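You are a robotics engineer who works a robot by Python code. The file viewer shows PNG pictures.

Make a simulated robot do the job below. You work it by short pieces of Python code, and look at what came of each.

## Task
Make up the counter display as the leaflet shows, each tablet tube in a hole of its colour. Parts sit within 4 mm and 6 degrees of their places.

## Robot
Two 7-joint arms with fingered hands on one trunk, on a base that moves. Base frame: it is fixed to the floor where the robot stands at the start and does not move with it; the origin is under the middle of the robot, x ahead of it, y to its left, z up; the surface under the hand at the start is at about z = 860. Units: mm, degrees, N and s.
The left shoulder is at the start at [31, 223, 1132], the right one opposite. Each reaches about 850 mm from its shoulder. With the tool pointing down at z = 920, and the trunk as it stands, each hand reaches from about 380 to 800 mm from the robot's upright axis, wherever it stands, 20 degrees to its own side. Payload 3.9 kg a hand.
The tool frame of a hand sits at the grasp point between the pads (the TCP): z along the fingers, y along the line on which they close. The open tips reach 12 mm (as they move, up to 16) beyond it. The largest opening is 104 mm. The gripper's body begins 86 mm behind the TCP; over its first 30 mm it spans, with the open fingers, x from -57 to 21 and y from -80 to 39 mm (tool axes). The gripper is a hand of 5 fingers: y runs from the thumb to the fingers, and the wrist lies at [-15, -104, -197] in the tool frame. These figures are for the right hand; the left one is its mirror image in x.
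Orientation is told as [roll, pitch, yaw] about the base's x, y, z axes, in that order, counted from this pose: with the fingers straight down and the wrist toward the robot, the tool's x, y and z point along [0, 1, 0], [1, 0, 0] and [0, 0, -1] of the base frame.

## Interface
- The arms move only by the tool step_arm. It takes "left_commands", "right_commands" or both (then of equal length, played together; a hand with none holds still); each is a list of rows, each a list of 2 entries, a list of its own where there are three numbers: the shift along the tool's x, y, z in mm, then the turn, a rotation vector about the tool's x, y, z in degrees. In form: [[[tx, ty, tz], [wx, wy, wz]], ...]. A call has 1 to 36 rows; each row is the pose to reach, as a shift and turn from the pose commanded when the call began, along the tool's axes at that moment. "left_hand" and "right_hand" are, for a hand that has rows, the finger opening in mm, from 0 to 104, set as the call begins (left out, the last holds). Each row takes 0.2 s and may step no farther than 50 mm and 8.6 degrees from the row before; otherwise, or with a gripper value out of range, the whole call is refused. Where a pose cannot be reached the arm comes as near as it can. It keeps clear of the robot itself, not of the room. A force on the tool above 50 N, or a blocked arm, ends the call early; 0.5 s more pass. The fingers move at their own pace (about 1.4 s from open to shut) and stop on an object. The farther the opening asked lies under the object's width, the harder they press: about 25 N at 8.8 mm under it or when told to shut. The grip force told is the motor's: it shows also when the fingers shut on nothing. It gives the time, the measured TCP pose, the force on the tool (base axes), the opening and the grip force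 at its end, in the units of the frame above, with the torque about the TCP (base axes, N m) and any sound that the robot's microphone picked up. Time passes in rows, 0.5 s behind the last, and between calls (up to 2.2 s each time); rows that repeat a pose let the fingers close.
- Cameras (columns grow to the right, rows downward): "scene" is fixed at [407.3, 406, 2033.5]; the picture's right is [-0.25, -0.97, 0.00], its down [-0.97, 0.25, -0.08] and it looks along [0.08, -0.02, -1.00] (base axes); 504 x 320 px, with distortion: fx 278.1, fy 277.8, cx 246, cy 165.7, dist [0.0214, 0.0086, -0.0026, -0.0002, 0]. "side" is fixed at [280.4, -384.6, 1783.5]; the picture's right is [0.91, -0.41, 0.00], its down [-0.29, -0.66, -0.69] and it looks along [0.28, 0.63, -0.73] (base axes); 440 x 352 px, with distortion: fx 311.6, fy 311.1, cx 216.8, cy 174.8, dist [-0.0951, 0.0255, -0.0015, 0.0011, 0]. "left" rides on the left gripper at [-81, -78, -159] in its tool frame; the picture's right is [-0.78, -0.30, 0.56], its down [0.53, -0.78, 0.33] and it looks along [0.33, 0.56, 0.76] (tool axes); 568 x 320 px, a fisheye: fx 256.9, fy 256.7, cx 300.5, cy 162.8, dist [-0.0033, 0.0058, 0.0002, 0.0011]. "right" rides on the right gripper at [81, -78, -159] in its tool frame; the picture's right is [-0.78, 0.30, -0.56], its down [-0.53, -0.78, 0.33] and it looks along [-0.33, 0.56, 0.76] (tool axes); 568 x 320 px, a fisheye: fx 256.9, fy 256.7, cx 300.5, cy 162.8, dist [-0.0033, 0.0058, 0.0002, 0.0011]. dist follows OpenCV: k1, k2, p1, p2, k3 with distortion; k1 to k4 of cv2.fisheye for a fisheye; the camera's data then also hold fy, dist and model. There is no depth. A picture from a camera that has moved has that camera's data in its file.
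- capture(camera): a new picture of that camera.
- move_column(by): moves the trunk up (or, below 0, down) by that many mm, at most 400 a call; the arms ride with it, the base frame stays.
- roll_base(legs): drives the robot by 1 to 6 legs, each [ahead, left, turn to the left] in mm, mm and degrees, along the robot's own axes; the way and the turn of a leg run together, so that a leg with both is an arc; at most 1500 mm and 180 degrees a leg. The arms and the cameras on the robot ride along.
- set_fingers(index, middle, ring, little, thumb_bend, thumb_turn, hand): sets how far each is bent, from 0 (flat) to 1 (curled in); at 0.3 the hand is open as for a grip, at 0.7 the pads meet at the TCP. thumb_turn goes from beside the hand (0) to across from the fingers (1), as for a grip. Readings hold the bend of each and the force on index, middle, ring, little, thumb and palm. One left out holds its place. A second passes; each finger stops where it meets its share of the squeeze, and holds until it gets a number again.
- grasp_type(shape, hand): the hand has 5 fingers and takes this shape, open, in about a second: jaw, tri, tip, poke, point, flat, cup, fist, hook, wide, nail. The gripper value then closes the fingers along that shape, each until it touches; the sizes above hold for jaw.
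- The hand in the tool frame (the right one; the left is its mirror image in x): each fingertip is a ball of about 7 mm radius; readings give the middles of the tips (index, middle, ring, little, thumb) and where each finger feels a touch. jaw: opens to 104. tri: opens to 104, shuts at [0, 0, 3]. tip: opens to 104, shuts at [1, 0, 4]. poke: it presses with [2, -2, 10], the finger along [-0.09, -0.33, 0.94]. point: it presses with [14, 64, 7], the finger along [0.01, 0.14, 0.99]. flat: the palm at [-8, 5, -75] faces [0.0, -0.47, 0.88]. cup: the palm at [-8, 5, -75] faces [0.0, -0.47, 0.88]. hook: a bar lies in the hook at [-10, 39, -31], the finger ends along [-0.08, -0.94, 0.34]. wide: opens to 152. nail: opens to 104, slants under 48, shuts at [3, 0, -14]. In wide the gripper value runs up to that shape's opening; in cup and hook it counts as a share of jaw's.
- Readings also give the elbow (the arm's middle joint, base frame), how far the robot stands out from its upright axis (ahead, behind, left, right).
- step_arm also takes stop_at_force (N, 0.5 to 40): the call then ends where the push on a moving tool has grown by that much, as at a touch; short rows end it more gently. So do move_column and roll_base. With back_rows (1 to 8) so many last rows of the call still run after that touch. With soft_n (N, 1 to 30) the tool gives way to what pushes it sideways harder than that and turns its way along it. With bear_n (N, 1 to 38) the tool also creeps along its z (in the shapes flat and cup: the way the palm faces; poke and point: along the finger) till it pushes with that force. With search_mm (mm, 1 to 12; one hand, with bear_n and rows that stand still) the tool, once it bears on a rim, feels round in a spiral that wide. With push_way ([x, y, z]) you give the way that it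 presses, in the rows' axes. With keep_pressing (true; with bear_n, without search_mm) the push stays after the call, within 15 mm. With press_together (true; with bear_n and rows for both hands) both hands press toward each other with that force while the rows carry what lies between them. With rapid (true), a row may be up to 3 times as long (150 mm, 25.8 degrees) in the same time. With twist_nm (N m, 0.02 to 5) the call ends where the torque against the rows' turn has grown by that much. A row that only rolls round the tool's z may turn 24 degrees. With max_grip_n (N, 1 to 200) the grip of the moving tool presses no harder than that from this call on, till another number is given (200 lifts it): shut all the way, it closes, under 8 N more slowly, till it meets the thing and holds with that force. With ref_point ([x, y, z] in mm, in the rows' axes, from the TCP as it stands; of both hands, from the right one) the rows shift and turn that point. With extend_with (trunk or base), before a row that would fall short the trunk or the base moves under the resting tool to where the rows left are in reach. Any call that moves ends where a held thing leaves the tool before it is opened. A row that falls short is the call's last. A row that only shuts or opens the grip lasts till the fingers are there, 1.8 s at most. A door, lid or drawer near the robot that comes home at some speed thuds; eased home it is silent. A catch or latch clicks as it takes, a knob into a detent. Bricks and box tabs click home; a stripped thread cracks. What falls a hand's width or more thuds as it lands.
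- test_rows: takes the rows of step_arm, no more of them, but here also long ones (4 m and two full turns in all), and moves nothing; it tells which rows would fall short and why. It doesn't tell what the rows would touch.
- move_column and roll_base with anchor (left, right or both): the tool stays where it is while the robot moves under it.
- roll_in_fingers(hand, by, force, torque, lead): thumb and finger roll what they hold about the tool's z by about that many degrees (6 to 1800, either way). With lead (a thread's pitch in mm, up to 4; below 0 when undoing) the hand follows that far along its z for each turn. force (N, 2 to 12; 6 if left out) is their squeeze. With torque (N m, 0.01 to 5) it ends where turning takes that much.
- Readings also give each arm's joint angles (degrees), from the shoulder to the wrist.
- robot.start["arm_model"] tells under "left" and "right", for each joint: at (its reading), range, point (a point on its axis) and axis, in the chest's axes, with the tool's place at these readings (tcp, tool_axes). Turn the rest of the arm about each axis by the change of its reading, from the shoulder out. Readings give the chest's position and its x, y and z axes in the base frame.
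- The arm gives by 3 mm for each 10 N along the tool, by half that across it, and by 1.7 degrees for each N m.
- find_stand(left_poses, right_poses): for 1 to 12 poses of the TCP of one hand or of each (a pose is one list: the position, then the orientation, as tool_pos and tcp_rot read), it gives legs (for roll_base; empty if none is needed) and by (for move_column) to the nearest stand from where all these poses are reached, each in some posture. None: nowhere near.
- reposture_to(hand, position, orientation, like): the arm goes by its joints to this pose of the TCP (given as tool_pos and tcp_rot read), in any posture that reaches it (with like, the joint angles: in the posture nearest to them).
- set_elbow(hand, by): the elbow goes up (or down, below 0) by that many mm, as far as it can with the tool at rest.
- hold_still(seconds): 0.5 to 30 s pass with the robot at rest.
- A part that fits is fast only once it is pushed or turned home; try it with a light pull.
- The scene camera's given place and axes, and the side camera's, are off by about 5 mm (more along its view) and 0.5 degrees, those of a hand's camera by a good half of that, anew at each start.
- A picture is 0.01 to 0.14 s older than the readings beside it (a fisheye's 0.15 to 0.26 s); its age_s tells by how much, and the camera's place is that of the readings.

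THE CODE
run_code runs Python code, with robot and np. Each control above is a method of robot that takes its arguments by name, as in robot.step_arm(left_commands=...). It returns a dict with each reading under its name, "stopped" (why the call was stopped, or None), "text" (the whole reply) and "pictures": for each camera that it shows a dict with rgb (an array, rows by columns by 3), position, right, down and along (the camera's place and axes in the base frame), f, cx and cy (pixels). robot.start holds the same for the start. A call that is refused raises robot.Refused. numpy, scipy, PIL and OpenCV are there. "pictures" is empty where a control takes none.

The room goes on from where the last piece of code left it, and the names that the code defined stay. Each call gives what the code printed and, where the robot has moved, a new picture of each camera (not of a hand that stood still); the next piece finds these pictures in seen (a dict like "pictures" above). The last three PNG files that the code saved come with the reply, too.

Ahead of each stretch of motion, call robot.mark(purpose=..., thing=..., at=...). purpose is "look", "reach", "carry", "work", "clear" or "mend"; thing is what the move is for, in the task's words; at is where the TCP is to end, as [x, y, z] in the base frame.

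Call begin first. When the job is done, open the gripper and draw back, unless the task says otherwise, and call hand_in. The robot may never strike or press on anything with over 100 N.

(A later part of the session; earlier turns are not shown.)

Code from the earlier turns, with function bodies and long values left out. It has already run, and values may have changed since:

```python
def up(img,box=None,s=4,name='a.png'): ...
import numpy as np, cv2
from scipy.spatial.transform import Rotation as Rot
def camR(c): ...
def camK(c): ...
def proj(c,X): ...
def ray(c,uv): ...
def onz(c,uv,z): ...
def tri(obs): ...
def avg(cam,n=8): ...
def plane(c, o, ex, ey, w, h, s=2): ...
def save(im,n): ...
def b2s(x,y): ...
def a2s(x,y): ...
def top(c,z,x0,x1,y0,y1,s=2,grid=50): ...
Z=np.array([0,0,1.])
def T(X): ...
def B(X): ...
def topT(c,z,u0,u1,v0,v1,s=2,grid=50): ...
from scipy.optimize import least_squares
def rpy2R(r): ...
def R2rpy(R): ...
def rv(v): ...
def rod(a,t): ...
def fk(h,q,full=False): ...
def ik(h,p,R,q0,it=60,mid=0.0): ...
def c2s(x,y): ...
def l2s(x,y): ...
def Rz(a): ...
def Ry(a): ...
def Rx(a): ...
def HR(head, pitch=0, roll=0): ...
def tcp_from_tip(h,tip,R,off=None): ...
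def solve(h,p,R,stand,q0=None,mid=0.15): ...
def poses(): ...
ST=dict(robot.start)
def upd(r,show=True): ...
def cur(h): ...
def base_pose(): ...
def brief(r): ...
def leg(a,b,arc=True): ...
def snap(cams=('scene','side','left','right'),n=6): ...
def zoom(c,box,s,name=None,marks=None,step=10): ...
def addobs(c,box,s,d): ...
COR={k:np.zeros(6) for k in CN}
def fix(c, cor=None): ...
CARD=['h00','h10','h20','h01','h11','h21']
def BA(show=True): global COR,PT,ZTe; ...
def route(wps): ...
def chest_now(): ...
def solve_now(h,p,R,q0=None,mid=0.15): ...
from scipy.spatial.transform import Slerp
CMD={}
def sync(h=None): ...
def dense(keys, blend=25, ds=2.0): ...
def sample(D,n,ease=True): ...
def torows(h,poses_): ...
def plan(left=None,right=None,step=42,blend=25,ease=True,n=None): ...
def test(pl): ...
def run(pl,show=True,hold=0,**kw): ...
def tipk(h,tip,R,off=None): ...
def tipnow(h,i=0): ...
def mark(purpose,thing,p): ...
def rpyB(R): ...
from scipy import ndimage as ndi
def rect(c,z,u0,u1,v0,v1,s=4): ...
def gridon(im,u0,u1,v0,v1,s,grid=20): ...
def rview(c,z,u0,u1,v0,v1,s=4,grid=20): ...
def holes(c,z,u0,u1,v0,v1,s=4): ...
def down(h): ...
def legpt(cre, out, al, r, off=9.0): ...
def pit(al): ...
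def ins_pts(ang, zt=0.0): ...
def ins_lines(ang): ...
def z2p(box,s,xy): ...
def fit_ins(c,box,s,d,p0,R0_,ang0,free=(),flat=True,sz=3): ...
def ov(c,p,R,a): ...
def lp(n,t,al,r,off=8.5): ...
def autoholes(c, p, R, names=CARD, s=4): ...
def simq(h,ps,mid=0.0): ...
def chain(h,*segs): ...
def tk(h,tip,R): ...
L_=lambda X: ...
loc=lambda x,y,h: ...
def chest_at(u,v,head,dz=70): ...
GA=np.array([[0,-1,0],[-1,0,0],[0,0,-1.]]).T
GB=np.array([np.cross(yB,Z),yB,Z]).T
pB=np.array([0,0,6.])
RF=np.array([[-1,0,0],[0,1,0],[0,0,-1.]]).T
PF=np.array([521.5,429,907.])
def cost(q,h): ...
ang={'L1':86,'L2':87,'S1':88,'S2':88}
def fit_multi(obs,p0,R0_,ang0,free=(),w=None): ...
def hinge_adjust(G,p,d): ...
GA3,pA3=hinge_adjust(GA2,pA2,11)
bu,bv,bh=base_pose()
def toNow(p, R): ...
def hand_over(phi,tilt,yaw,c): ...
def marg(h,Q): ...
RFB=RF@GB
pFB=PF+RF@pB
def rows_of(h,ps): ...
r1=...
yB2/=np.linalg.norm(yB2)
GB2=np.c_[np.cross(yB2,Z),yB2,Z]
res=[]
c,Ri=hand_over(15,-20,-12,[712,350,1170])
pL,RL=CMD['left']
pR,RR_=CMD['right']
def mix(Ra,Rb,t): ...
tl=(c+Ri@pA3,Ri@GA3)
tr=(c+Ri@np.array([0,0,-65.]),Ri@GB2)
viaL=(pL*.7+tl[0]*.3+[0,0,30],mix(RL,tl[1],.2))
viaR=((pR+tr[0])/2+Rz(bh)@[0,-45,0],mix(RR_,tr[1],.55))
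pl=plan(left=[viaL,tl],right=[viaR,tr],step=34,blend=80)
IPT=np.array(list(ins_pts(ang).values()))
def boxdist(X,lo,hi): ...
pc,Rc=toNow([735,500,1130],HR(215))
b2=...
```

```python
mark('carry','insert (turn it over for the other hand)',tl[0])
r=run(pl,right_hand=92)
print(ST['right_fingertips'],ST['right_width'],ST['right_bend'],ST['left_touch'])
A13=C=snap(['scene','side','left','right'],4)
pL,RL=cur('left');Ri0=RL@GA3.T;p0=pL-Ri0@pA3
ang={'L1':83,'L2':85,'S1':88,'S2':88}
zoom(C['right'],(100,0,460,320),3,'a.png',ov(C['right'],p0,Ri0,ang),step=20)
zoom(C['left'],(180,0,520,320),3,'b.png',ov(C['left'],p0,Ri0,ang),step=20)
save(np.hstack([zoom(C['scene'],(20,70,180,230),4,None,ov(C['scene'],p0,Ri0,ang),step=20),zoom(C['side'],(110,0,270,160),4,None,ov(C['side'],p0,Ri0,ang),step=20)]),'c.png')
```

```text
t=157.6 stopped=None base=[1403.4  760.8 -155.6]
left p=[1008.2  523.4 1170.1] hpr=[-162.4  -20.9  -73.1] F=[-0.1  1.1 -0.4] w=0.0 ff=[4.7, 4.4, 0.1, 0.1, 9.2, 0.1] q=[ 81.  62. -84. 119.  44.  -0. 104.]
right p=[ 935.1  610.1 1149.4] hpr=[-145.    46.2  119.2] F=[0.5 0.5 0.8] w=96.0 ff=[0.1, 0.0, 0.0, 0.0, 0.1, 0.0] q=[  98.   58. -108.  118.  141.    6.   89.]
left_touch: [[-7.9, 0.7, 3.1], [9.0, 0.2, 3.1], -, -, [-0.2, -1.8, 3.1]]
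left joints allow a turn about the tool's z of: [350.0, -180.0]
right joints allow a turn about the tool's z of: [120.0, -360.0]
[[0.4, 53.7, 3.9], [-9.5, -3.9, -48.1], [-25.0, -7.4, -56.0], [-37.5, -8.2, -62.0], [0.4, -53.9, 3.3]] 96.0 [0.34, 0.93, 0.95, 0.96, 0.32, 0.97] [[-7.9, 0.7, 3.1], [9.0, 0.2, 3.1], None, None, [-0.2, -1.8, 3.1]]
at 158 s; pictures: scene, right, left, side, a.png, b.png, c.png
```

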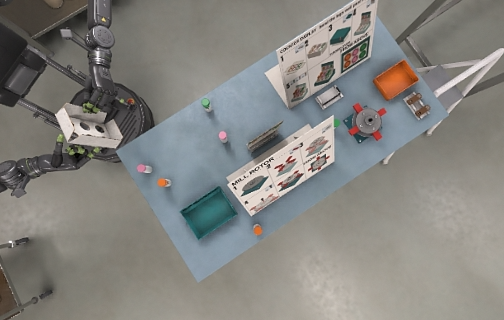

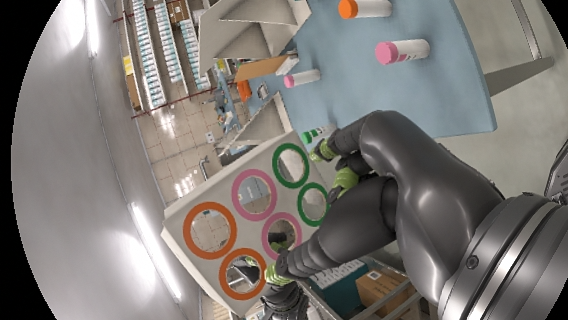

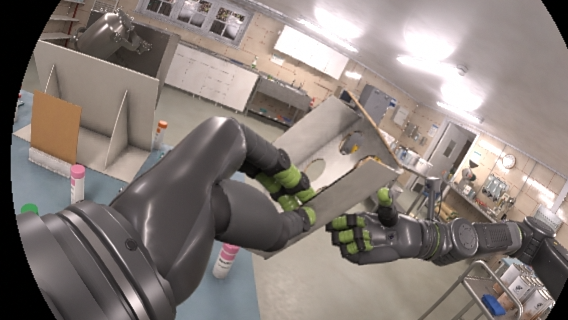

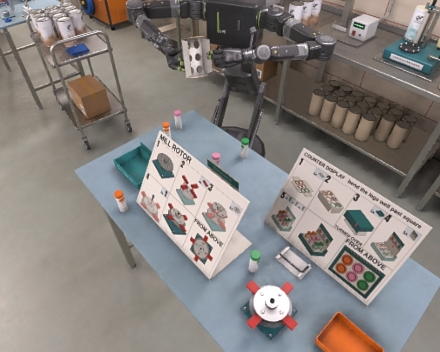

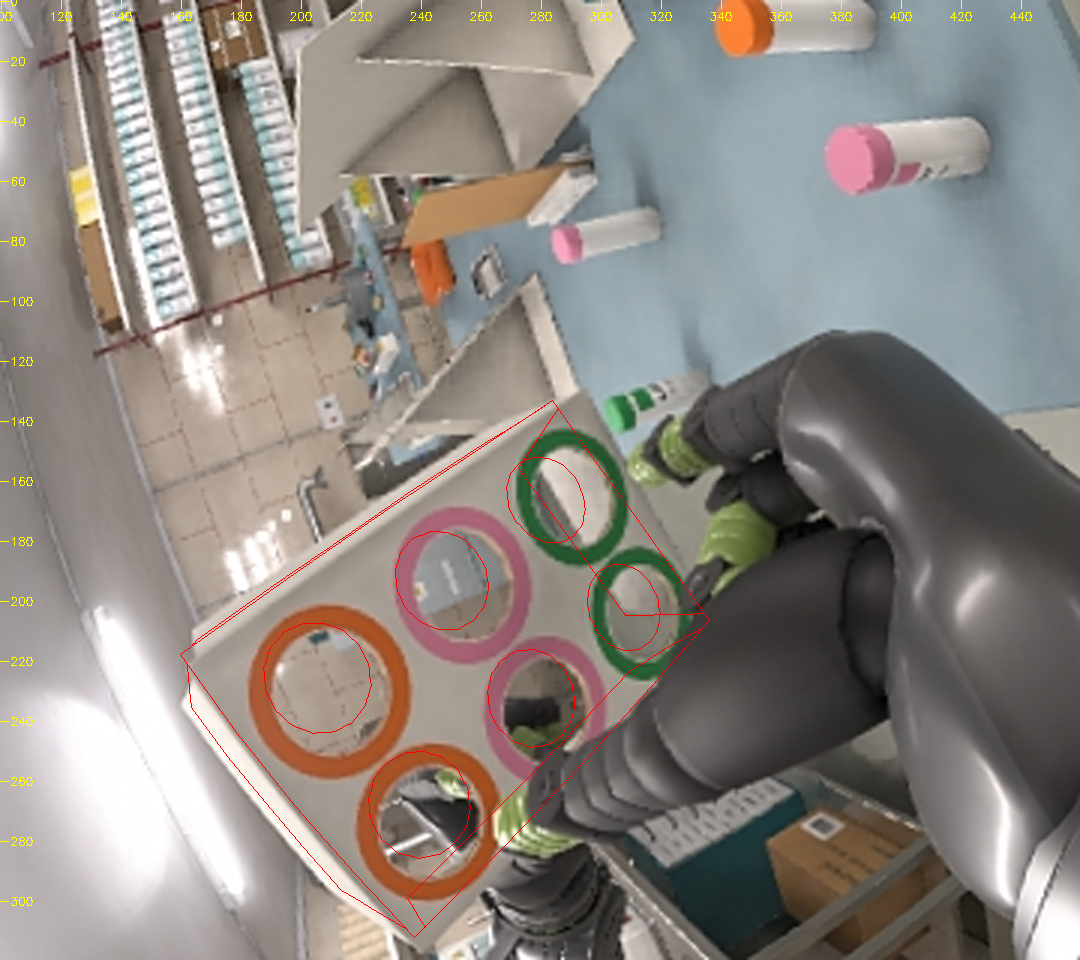

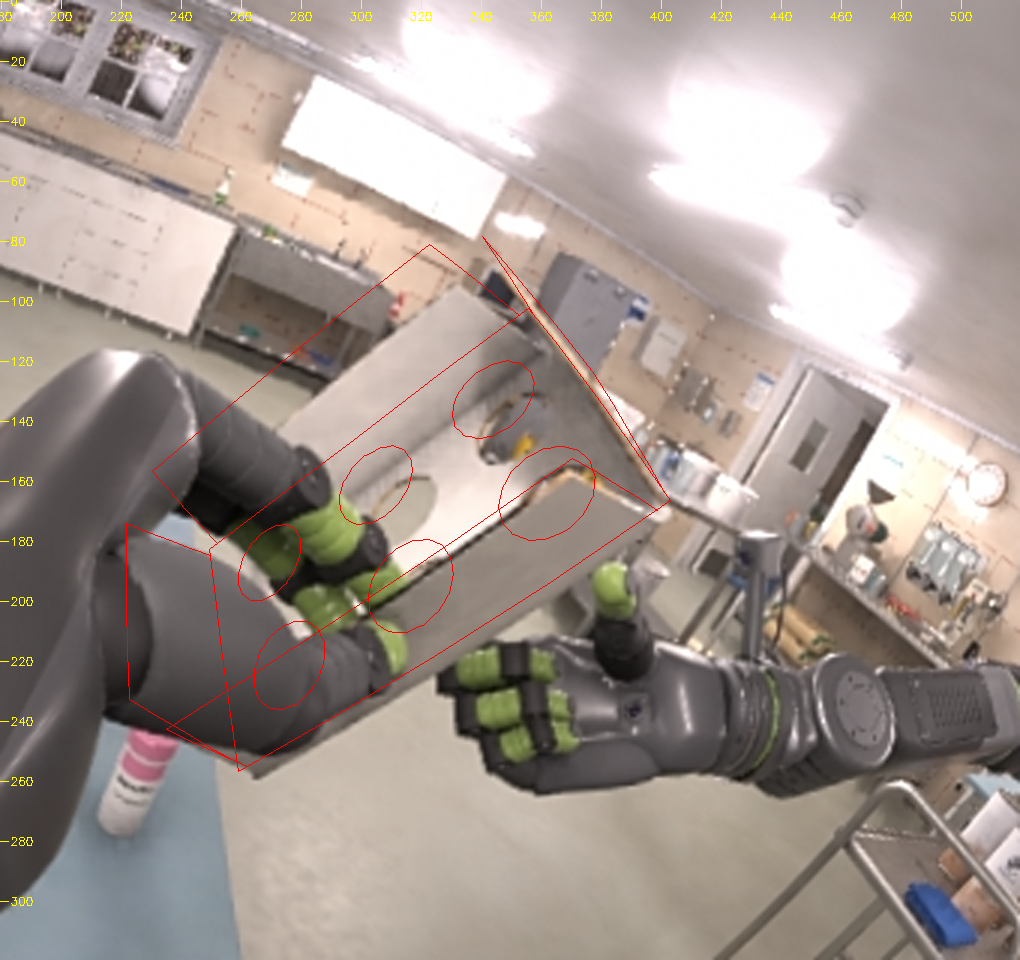

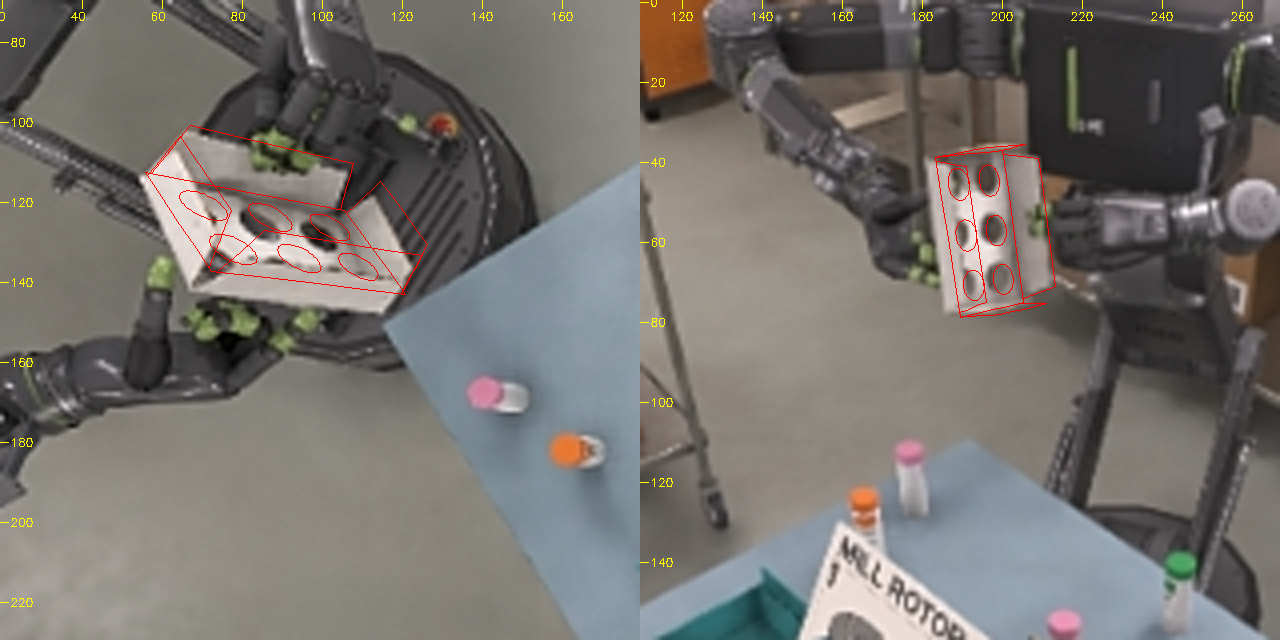

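```python
def ring_centres(c,box,s=5):
    im=zoom(c,box,s,step=0).astype(float);R_,G_,B_=im[...,0],im[...,1],im[...,2]
    ms={'o':(R_-B_>75)&(R_-G_>45)&(G_>B_+10),'p':(R_-G_>38)&(B_>G_+3),'g':(G_-R_>14)&(G_-B_>8)&(im.mean(2)<105)}
    return im.astype(np.uint8),ms
def fit_rings(c,box,p0,R0_,rin=16.3,rout=22.,s=4,which=None,show=None):
    # fit the deck's pose to the outer and inner edges of the printed rings
    im,ms=ring_centres(c,box,s);cf=fix(c);P=ins_pts(ang)
    SD={k:(ndi.distance_transform_edt(~ndi.binary_opening(m,iterations=1))-ndi.distance_transform_edt(ndi.binary_opening(m,iterations=1)))/s for k,m in ms.items()}
    t=np.linspace(0,2*np.pi,40,endpoint=False);cir=np.c_[np.cos(t),np.sin(t),0*t]
    def f(x):
        p=p0+x[:3];R=rv(x[3:6])@R0_;r=[]
        for n in (which or CARD):
            uv=proj(cf,p+(P[n]+[0,0,-.75]+x[6]*cir)@R.T);xy=(uv-box[:2]+.5)*s-.5
            r.append(ndi.map_coordinates(SD['opg'[int(n[1])]],[xy[:,1],xy[:,0]],order=1,mode='nearest'))
        return np.r_[np.concatenate(r)/.5,(x[6]-rout)/1.]
    so=least_squares(f,np.r_[np.zeros(6),rout],loss='cauchy',diff_step=None,x_scale=1.);x=so.x
    p=p0+x[:3];R=rv(x[3:6])@R0_
    print('rings p',p.round(1),'rout',x[6].round(2),'median px',np.median(np.abs(so.fun))*.5)
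    if show: zoom(c,box,s,show,[proj(cf,p+(P[n]+[0,0,-.75]+x[6]*cir)@R.T) for n in CARD]+ov(c,p,R,ang),step=20)
    return p,R
bx=(100,0,460,320)
p1,R1,a1=fit_multi([(C['right'],bx,3,{'h01':(330,691),'h00':(428,821),'h11':(462,585),'h10':(544,709),'h21':(572,497),'h20':(641,613)})],p0,Ri0,ang)
p2,R2=fit_rings(C['right'],(150,120,350,320),p1,R1,show='a.png')
p3,R3,a3=fit_multi([(C['left'],(180,0,520,320),3,{'h01':(513,428),'h11':(401,510),'L1p':(568,467),'L2p':(456,286),'S1m':(503,273),'cpp':(672,516),'cpm':(256,778)})],p0,Ri0,ang,free=('L1','L2','S1'))
zoom(C['left'],(230,70,420,270),5,'b.png',ov(C['left'],p3,R3,a3))
pR,RR_=cur('right')
for p,R in((p0,Ri0),(p1,R1),(p2,R2),(p3,R3)): print(((p-pR)@RR_).round(1),Rot.from_matrix(RR_.T@R@GB2).as_rotvec(degrees=True).round(1), 'left grasp',(R.T@(pL-p)).round(1),Rot.from_matrix(R.T@RL@GA.T).as_rotvec(degrees=True).round(1))
```

```text
p [ 948.1  564.3 1167.3] ypr [-1.7 11.5 69.2] {'L1': 83.0, 'L2': 85.0, 'S1': 88.0, 'S2': 88.0} rms [0.1]
rings p [ 947.9  566.  1167. ] rout 23.37 median px 0.20486794022031063
p [ 941.8  566.2 1162.4] ypr [ 0.1 12.  68.6] {'L1': 81.7, 'L2': 89.6, 'S1': 87.4, 'S2': 88.0} rms [0.15]
[ 1.   2.5 62.4] [-0.1  0.7 -0.4] left grasp [56.   1.5 39. ] [ 0.6 11.7 -2.9]
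[-1.2 -2.  50.8] [-5.6  8.1 -0.7] left grasp [59.6  0.1 41.8] [-1.6 20.6 -2.8]
[-1.2 -2.4 49. ] [-4.9  8.7 -0.7] left grasp [59.9 -0.9 43.4] [-0.7 20.9 -2.7]
[ 0.9  4.3 46. ] [-3.9  6.8 -0.6] left grasp [63.3  4.1 47.8] [-0.5 18.8 -2.9]
at 158 s; pictures: a.png, b.png
```

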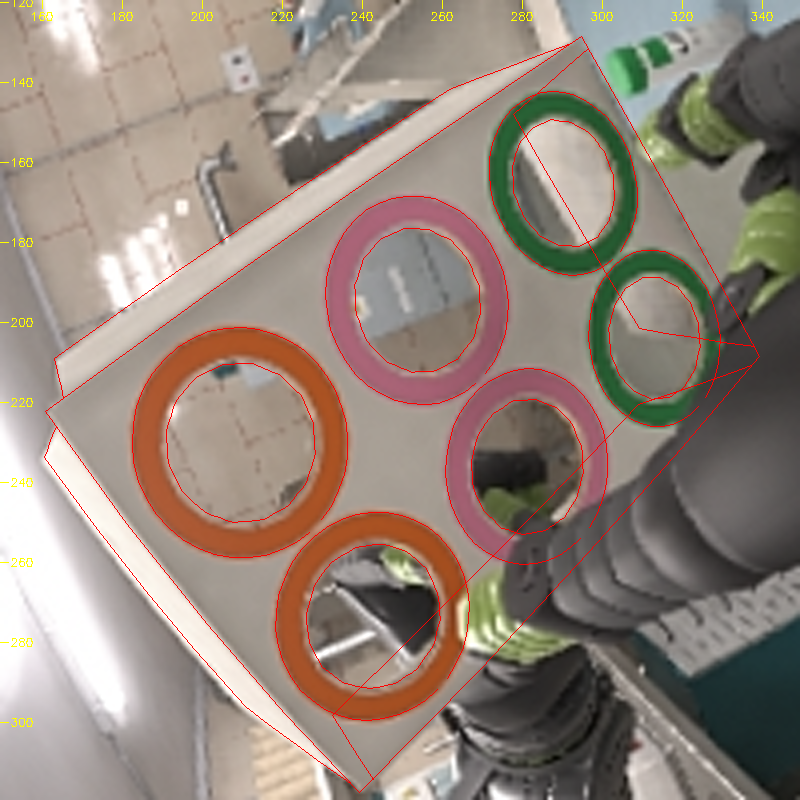

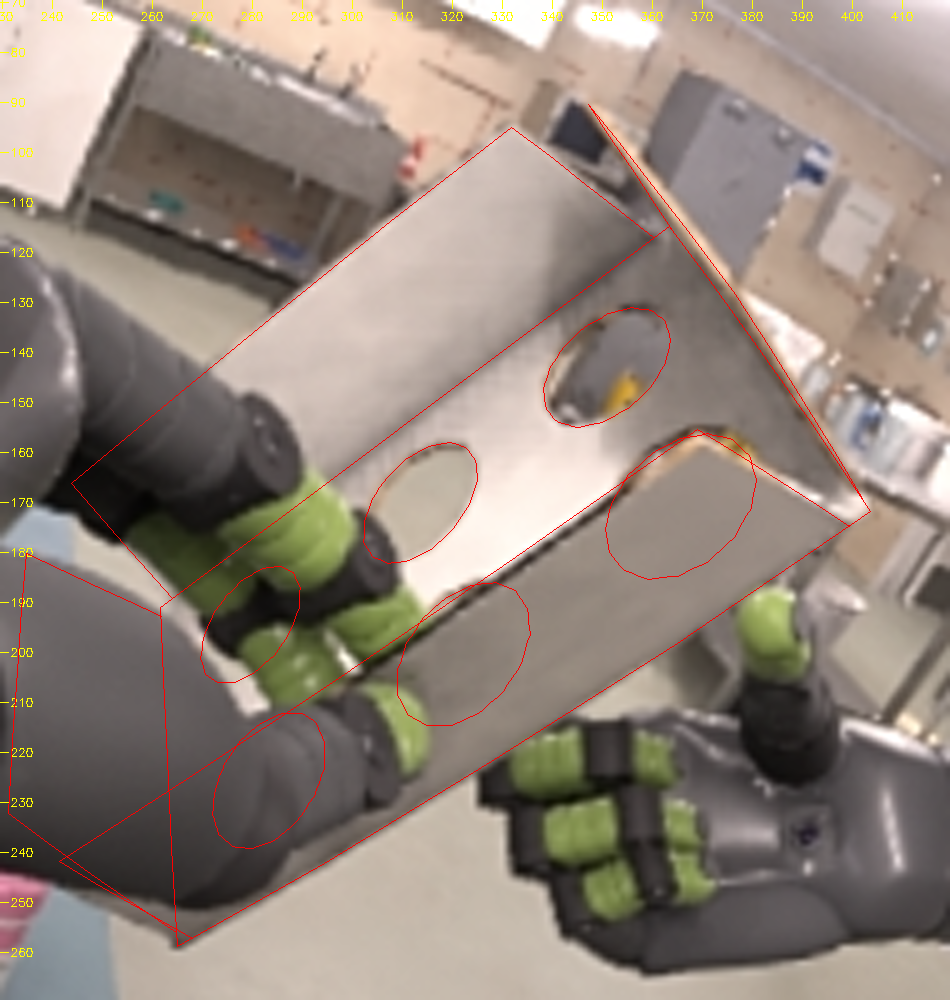

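```python
def ball(c,X,r=7):
    cf=fix(c);d=X-cf['position'];d/=np.linalg.norm(d);a=np.cross(d,Z);a/=np.linalg.norm(a);b=np.cross(d,a);t=np.linspace(0,2*np.pi,25)
    return proj(cf,X+r*(np.outer(np.cos(t),a)+np.outer(np.sin(t),b)))
zoom(C['right'],(250,130,350,300),6,'a.png',[ball(C['right'],tipnow('right',i)) for i in(0,4)])
zoom(C['left'],(280,170,410,260),8,'b.png',[ball(C['left'],tipnow('right',i)) for i in range(5)]+[ball(C['left'],tipnow('left',i)) for i in(0,1,4)])
sync('right')
pl=plan(right=[(p2+R2@[0,0,-16],R2@GB2),(p2+R2@[0,0,4],R2@GB2)],step=15);test(pl)
print(simq('right',pl['right']).round())
```

```text
8 rows: every row is in reach
right fingertips at the last pose, as now bent (base frame): [[689.0, 813.0, 1129.0], [705.0, 886.0, 1148.0], [717.0, 896.0, 1138.0], [725.0, 903.0, 1130.0], [737.0, 866.0, 1209.0]]
[[ 100.   56. -111.  119.  143.    8.   89.    0.    0.]
 [ 103.   55. -115.  120.  146.   13.   88.    0.    0.]
 [ 107.   52. -119.  122.  150.   18.   87.    0.    0.]
 [ 109.   50. -121.  123.  153.   23.   87.    0.    0.]
 [ 111.   47. -122.  123.  157.   26.   86.    0.    0.]
 [ 112.   45. -123.  124.  160.   30.   86.    0.    0.]
 [ 112.   43. -123.  123.  161.   30.   86.    0.    0.]
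 [ 112.   43. -123.  123.  161.   30.   86.    0.    0.]]
at 158 s; pictures: scene, side, a.png, b.png
```

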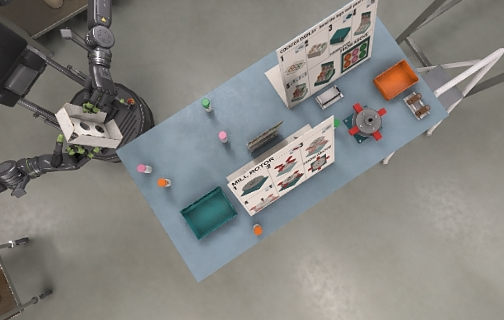

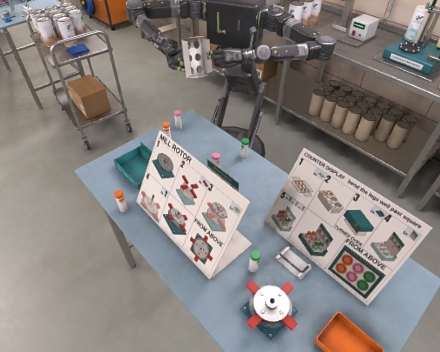

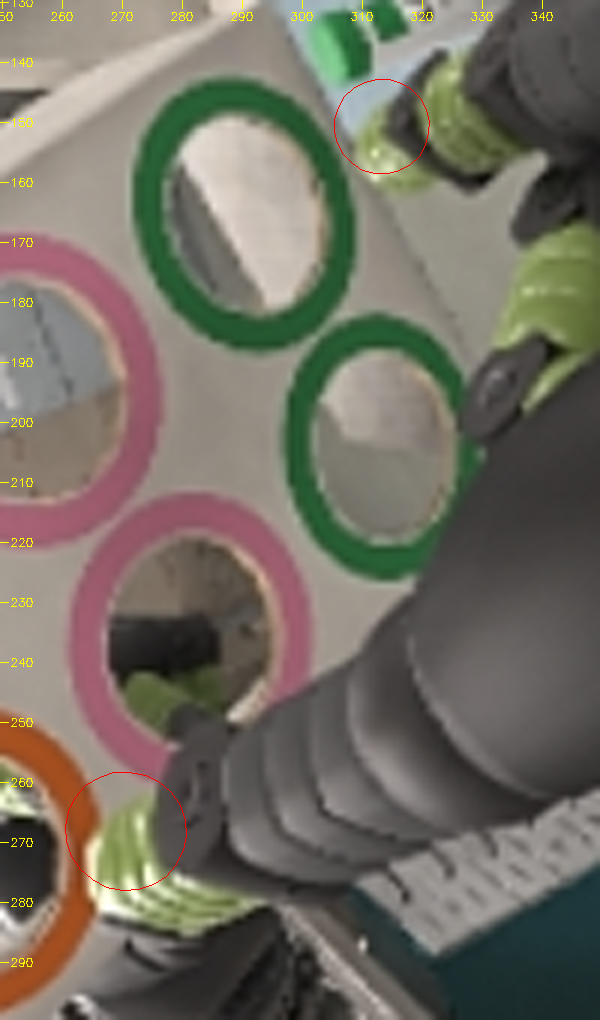

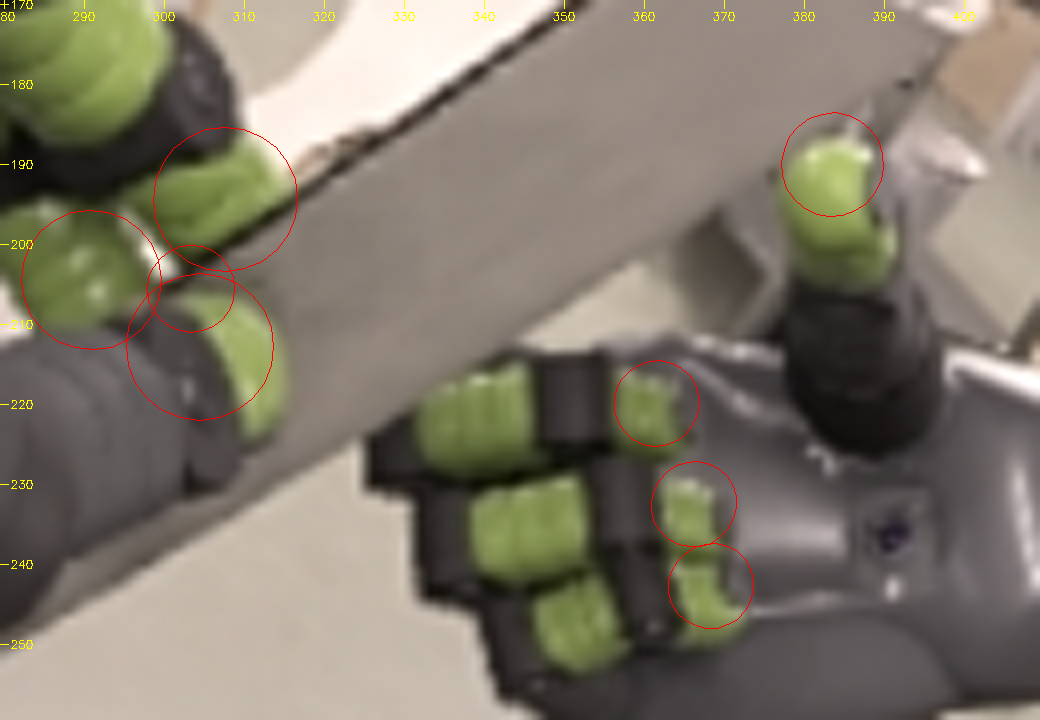

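```python
pR,RR_=cur('right')
pI=pR+RR_@np.array([0.5,2.3,48]);RI=R2.copy()
pc,Rc=toNow([735,500,1130],HR(215))
b2=chain('right',([(pI+RI@[0,0,-16],RI@GB2),(pI+RI@[0,0,4],RI@GB2)],dict(n=6,ease=False)),([(pc,Rc)],dict(n=24,ease=False)))
test({'right':b2})
pl=plan(right=[(pI+RI@[0,0,-15],RI@GB2)],step=14)
mark('reach','insert (two of its holes)',pI+RI@[0,0,4])
r=run(pl,right_hand=96)
print(ST['right_fingertips'],CMD['right'][0])
A14=C=snap(['left','right'],4)
COR0={k:(np.zeros(6) if k=='right' else v) for k,v in COR.items()};CORA=COR
COR=COR0
p2,R2=fit_rings(C['right'],(160,120,370,320),pI,RI,show='a.png');pR,RR_=cur('right')
print(((p2-pR)@RR_).round(1),Rot.from_matrix(RR_.T@R2@GB2).as_rotvec(degrees=True).round(1))
print([(R2.T@(tipnow('right',i)-p2)).round(1) for i in(0,4)])
zoom(C['right'],(220,120,370,320),5,'b.png',[ball(C['right'],tipnow('right',i)) for i in(0,4)])
COR=CORA
```

```text
30 rows: every row is in reach
right fingertips at the last pose, as now bent (base frame): [[616.0, 905.0, 1125.0], [619.0, 963.0, 1176.0], [604.0, 969.0, 1185.0], [592.0, 973.0, 1191.0], [638.0, 1010.0, 1126.0]]
t=159.3 stopped=None base=[1403.4  760.8 -155.6]
left p=[1008.3  523.2 1170.2] hpr=[-162.4  -20.9  -73.1] F=[ 0.2 -0.5 -0.2] w=0.0 ff=[4.7, 4.4, 0.0, 0.0, 9.2, 0.1] q=[ 81.  62. -84. 119.  44.  -0. 104.]
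right p=[ 943.5  579.5 1158.2] hpr=[-152.    47.9  123. ] F=[ 0.1 -0.8  0.4] w=93.3 ff=[0.0, 0.1, 0.0, 0.1, 0.1, 0.0] q=[ 110.   47. -122.  124.  158.   28.   85.]
left_touch: [[-8.1, 0.9, 3.2], [9.1, 0.0, 2.6], -, -, [0.0, -2.3, 2.7]]
right joints allow a turn about the tool's z of: [120.0, -330.0]
[[0.2, 51.3, 5.3], [-9.5, -3.9, -48.1], [-25.0, -7.4, -56.0], [-37.5, -8.2, -62.0], [0.1, -56.7, 2.5]] [ 943.05  579.15 1158.81]
rings p [ 943.6  565.2 1163.1] rout 23.3 median px 0.2776870764669386
[-0.   0.8 15. ] [-0.1  0.1  0.3]
[array([-21.6, -45.7,  -9.6]), array([ 24.2,  52.1, -12.7])]
at 159 s; pictures: scene, right, side, a.png, b.png
```

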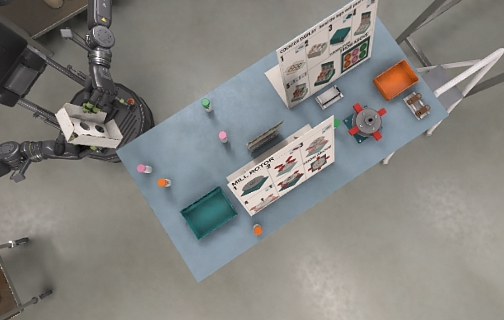

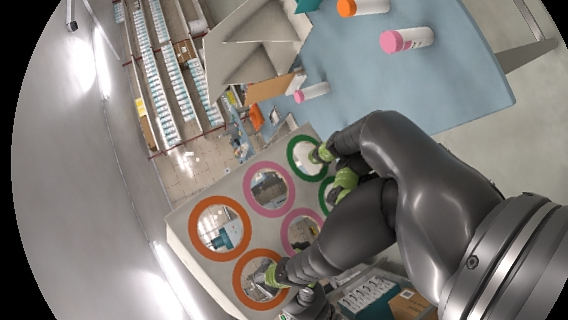

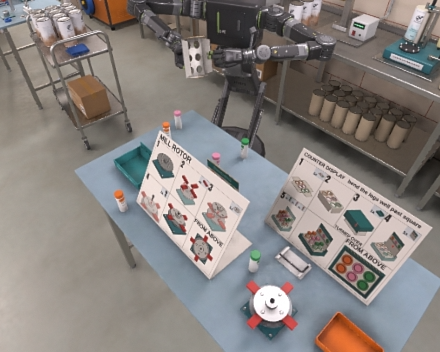

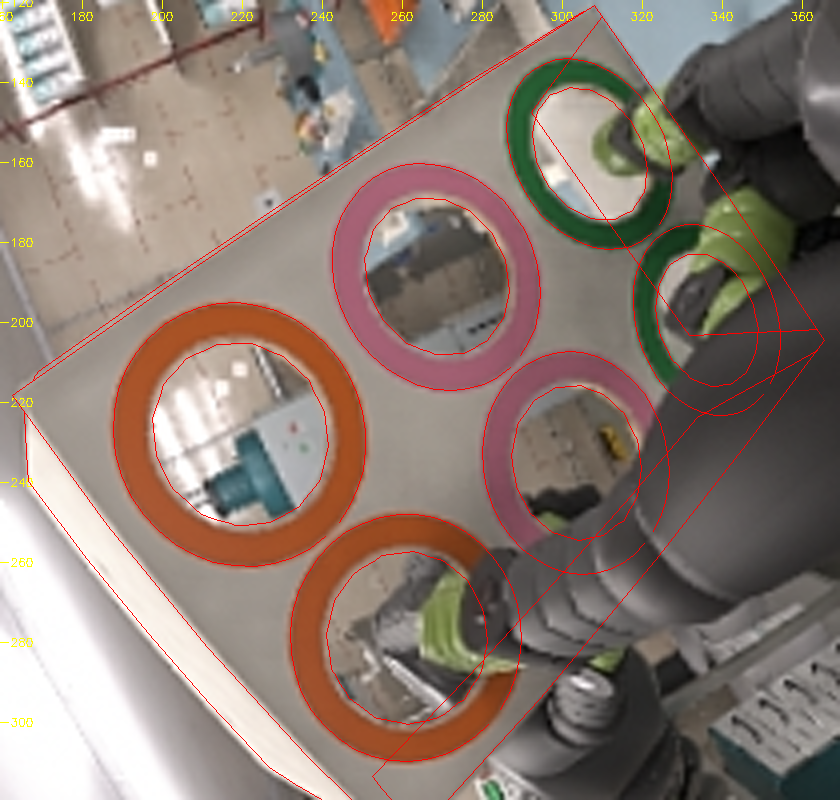

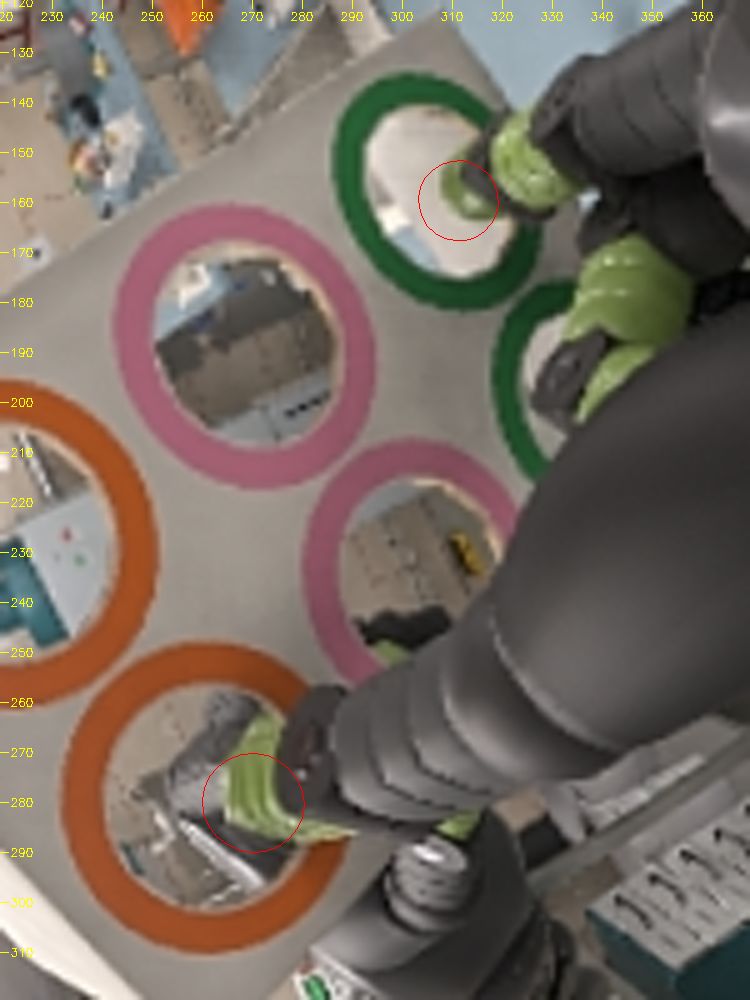

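```python
r=upd(robot.hold_still(seconds=0.5))
print(ST['right_fingertips'],ST['right_bend'])
A14=C=snap(['left','right'],4)
COR=COR0
zoom(C['right'],(220,120,370,320),5,'b.png',[ball(C['right'],tipnow('right',i)) for i in(0,4)])
COR=CORA
print([(R2.T@(tipnow('right',i)-p2)).round(1) for i in(0,4)])
zoom(C['left'],(230,70,420,270),5,'a.png',[ball(C['left'],tipnow('right',i)) for i in(0,4)])
```

```text
t=159.8 stopped=None base=[1403.4  760.8 -155.6]
left p=[1008.3  523.3 1170.2] hpr=[-162.4  -20.9  -73.1] F=[0.2 0.7 0.6] w=0.0 ff=[4.7, 4.4, 0.1, 0.0, 9.2, 0.0] q=[ 81.  62. -84. 119.  44.  -0. 104.]
right p=[ 943.4  579.5 1158.3] hpr=[-151.8   47.9  123. ] F=[-0.7  0.1  0.3] w=93.3 ff=[0.0, 0.1, 0.1, 0.0, 0.0, 0.1] q=[ 110.   47. -122.  124.  158.   28.   85.]
left_mean force: [0.15, 0.0, -0.35]
left_touch: [[-8.0, 0.7, 3.0], [9.2, 0.2, 2.9], -, -, [-0.4, -1.2, 2.9]]
right_mean force: [-0.16, 0.32, 0.02]
[[0.2, 51.3, 5.3], [-9.5, -3.9, -48.1], [-25.0, -7.4, -56.0], [-37.5, -8.2, -62.0], [0.1, -56.7, 2.5]] [0.34, 0.93, 0.95, 0.96, 0.35, 0.98]
[array([-21.7, -45.6,  -9.6]), array([ 24. ,  52.2, -12.7])]
at 160 s; pictures: scene, side, b.png, a.png
```

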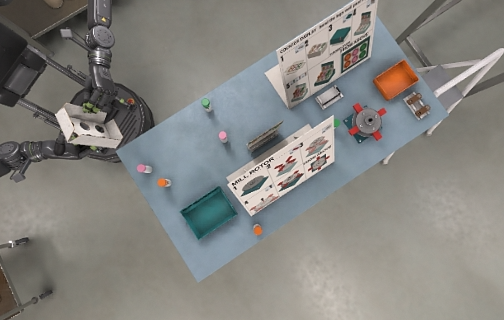

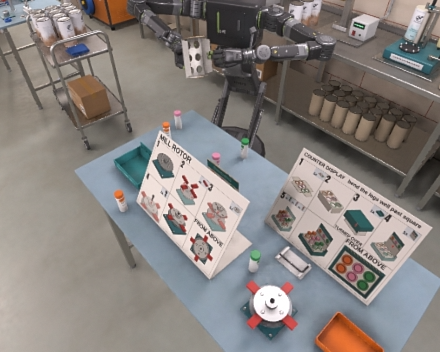

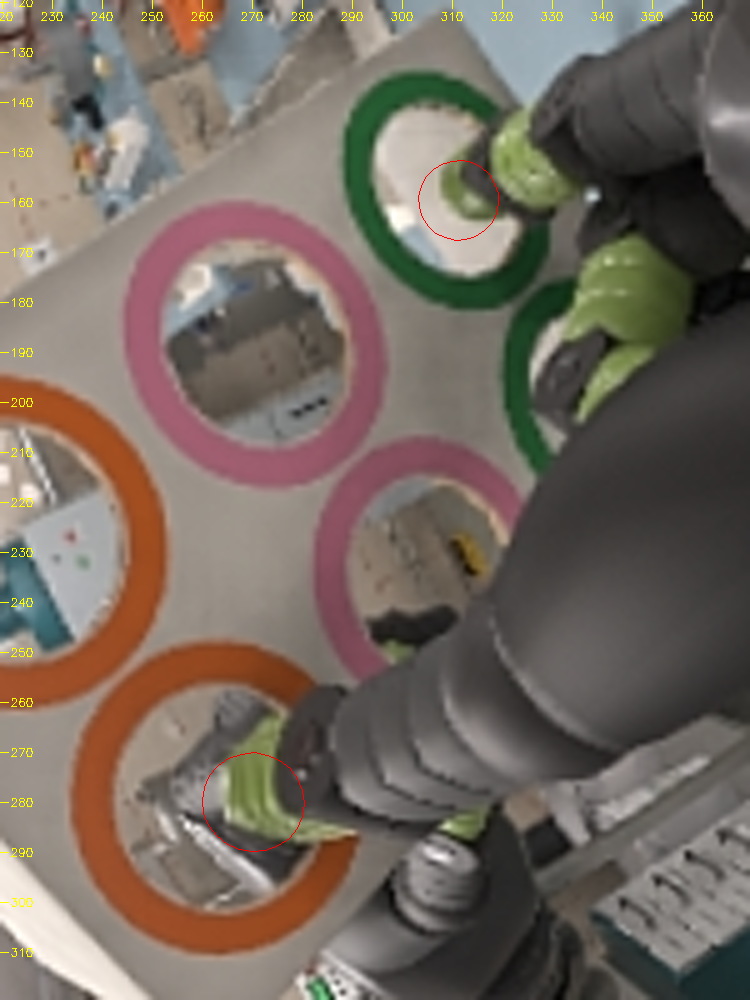

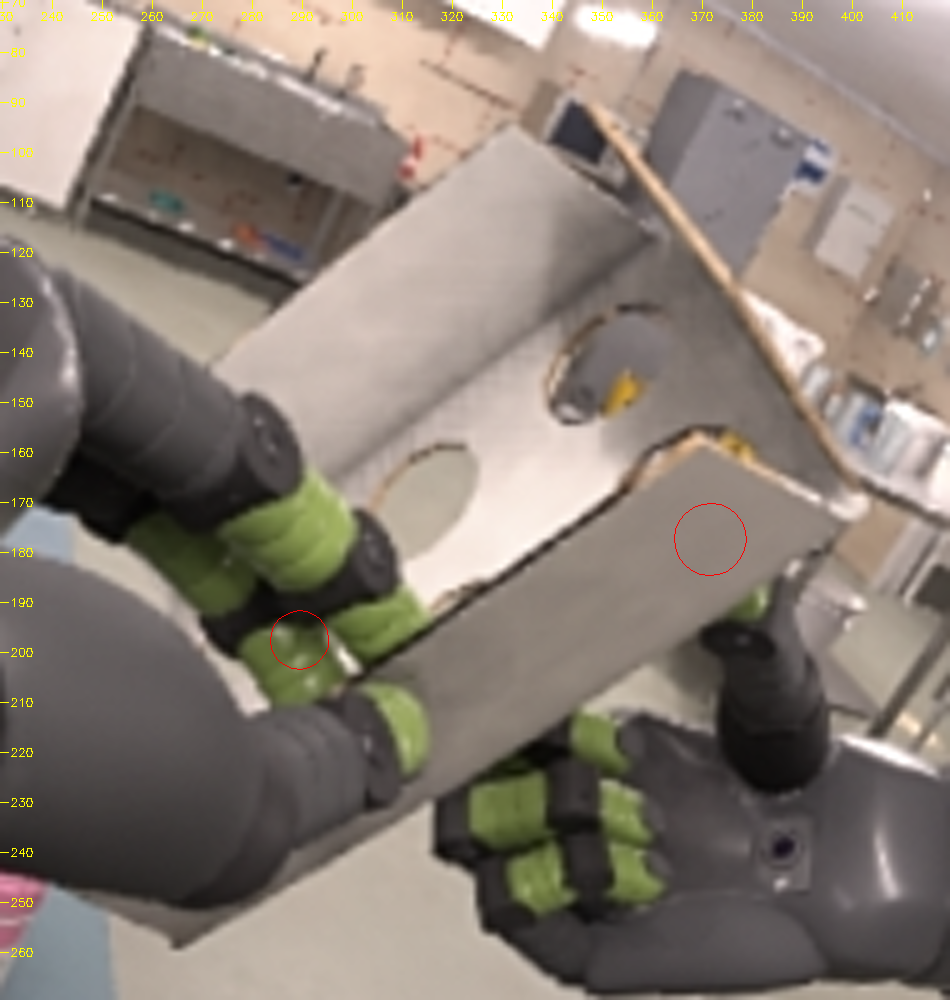

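```python
COR=dict(CORA);COR['right']=CORA['right']*0.35
p2,R2=fit_rings(C['right'],(160,120,370,320),p2,R2);pR,RR_=cur('right')
print(((p2-pR)@RR_).round(1),Rot.from_matrix(RR_.T@R2@GB2).as_rotvec(degrees=True).round(1))
sync('right')
Rg=R2@GB2
pl=plan(right=[(p2+Rg@[0,2.2,-9],Rg),(p2+Rg@[0,2.0,6],Rg)],step=7,blend=3)
r=run(pl)
C=snap(['left','right'],3)
p4,R4=fit_rings(C['right'],(160,120,390,320),p2,R2,show='a.png',which=['h01','h11','h21','h00']);pR,RR_=cur('right')
print(((p4-pR)@RR_).round(1),Rot.from_matrix(RR_.T@R4@GB2).as_rotvec(degrees=True).round(1),ST['right_fingertips'])
zoom(C['left'],(230,70,420,270),5,'b.png',[ball(C['left'],tipnow('right',i)) for i in(0,4)])
```

```text
rings p [ 945.1  566.7 1163.2] rout 23.24 median px 0.28333908621662734
[-1.  -0.6 13.8] [-0.1  0.2  0.2]
t=161.3 stopped=None base=[1403.4  760.8 -155.6]
left p=[1008.2  523.1 1170.2] hpr=[-162.4  -20.9  -73.1] F=[ 0.  -0.9 -0.1] w=0.0 ff=[4.8, 4.3, 0.0, 0.0, 9.2, 0.0] q=[ 81.  62. -84. 119.  44.  -0. 104.]
right p=[ 944.9  561.2 1164. ] hpr=[-151.4   48.4  123.7] F=[-1.4 -0.1  0.2] w=93.3 ff=[0.0, 0.1, 0.0, 0.0, 0.0, 0.0] q=[ 110.   44. -121.  122.  161.   30.   86.]
left_touch: [[-8.2, 0.3, 3.4], [8.8, 0.0, 3.6], -, -, [0.2, -1.8, 2.8]]
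right joints allow a turn about the tool's z of: [120.0, -330.0]
rings p [ 943.8  566.1 1163.1] rout 23.2 median px 0.27386660040561145
[ 1.4 -0.2 -4.9] [ 0.   0.  -0.5] [[0.2, 51.3, 5.3], [-9.5, -3.9, -48.1], [-25.0, -7.4, -56.0], [-37.5, -8.2, -62.0], [0.1, -56.7, 2.5]]
at 161 s; pictures: scene, right, side, a.png, b.png
```

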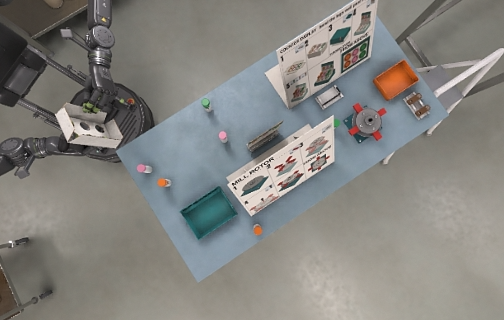

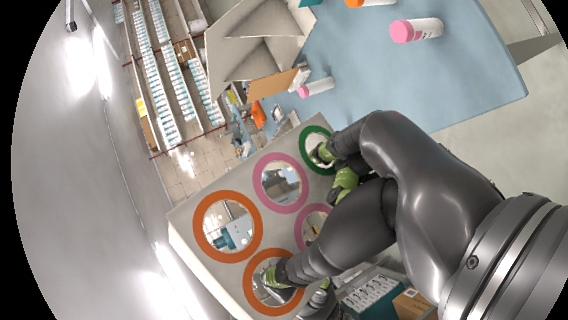

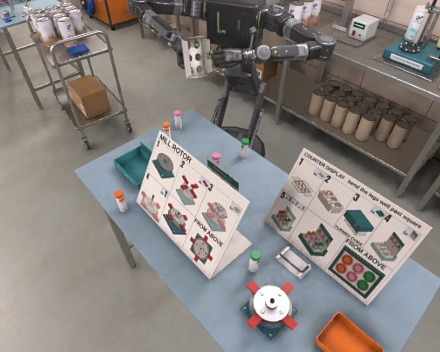

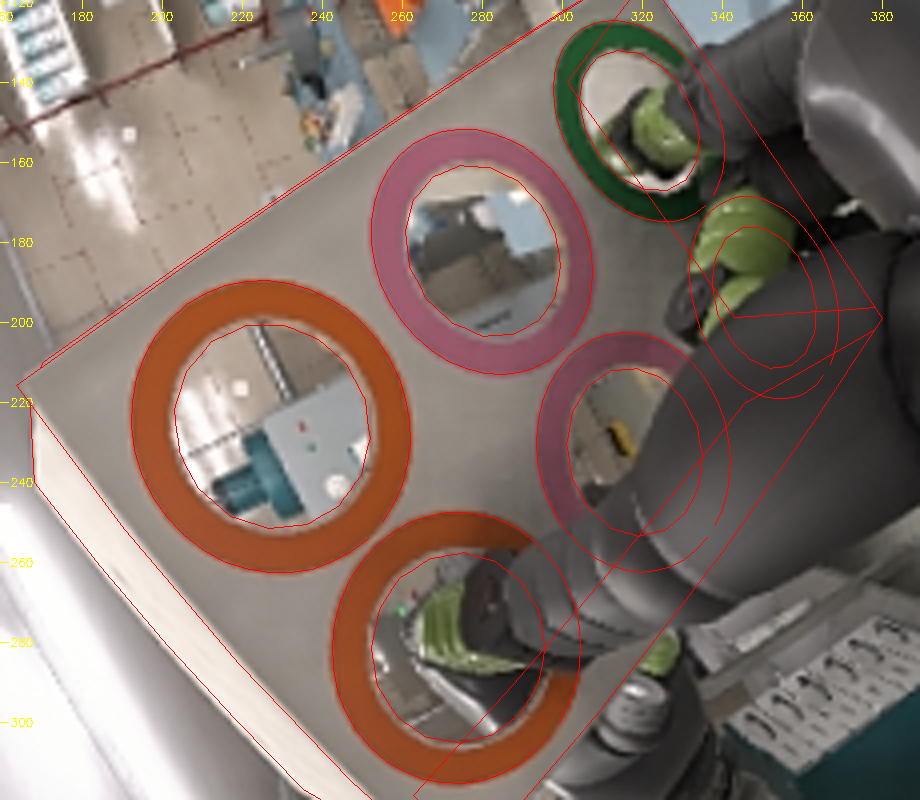

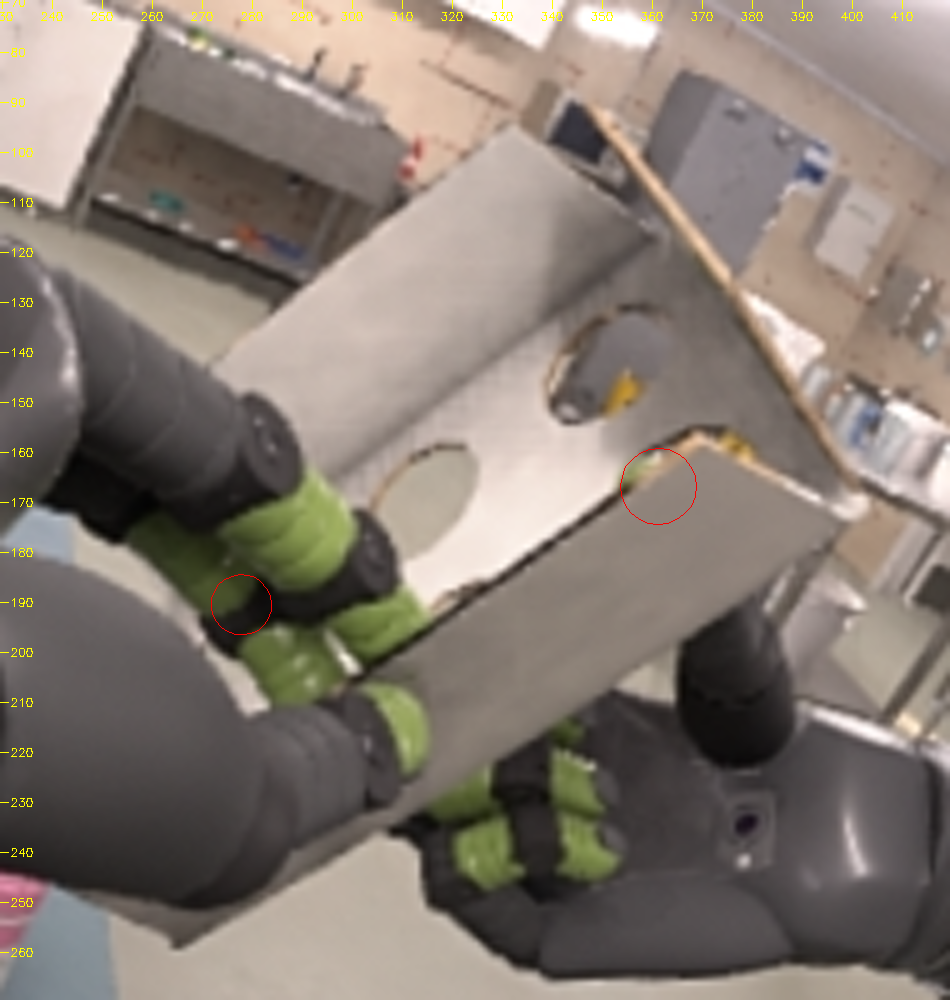

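```python
r=run({'right':[CMD['right']]*3},right_hand=70,max_grip_n=7)
print(ST['right_fingertips'],ST['right_finger_force'])
C=snap(['left','right'],3)
p4,R4=fit_rings(C['right'],(160,120,390,320),p4,R4,show='a.png',which=['h01','h11','h21','h00']);pR,RR_=cur('right')
print(((p4-pR)@RR_).round(1),Rot.from_matrix(RR_.T@R4@GB2).as_rotvec(degrees=True).round(1))
zoom(C['left'],(230,70,420,270),5,'b.png',[ball(C['left'],tipnow('right',i)) for i in(0,4)])
```

```text
t=162.7 stopped=None base=[1403.4  760.8 -155.6]
left p=[1008.1  523.  1170. ] hpr=[-162.5  -21.   -73.1] F=[-1.2 -1.5 -1. ] w=0.0 ff=[4.2, 5.0, 0.0, 0.1, 9.3, 0.0] q=[ 81.  62. -84. 119.  44.  -0. 104.]
right p=[ 944.8  561.1 1164. ] hpr=[-151.4   48.4  123.7] F=[1.5 0.4 1.1] w=80.0 ff=[5.8, 0.1, 0.0, 0.1, 6.5, 0.0] q=[ 110.   44. -121.  122.  161.   30.   86.]
left_mean force: [-0.14, -0.29, -0.43]
left_touch: [[-7.4, -0.1, 2.8], [9.2, -0.1, 2.2], -, -, [-0.2, -2.1, 2.4]]
right_mean force: [-0.04, 0.14, 0.36]
right_touch: [[2.1, 41.9, -1.5], -, -, -, [-0.6, -40.1, -2.5]]
right joints allow a turn about the tool's z of: [120.0, -330.0]
[[-0.7, 47.2, 4.3], [-9.2, -2.8, -53.9], [-24.7, -6.8, -61.2], [-36.1, -8.4, -67.5], [1.4, -43.9, 2.9]] 7.0
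rings p [ 942.4  571.  1159.9] rout 20.48 median px 1.1248861130505998
[  1.6   1.3 -10.9] [ 1.2 14.1  0.7]
at 163 s; pictures: scene, right, side, a.png, b.png
```

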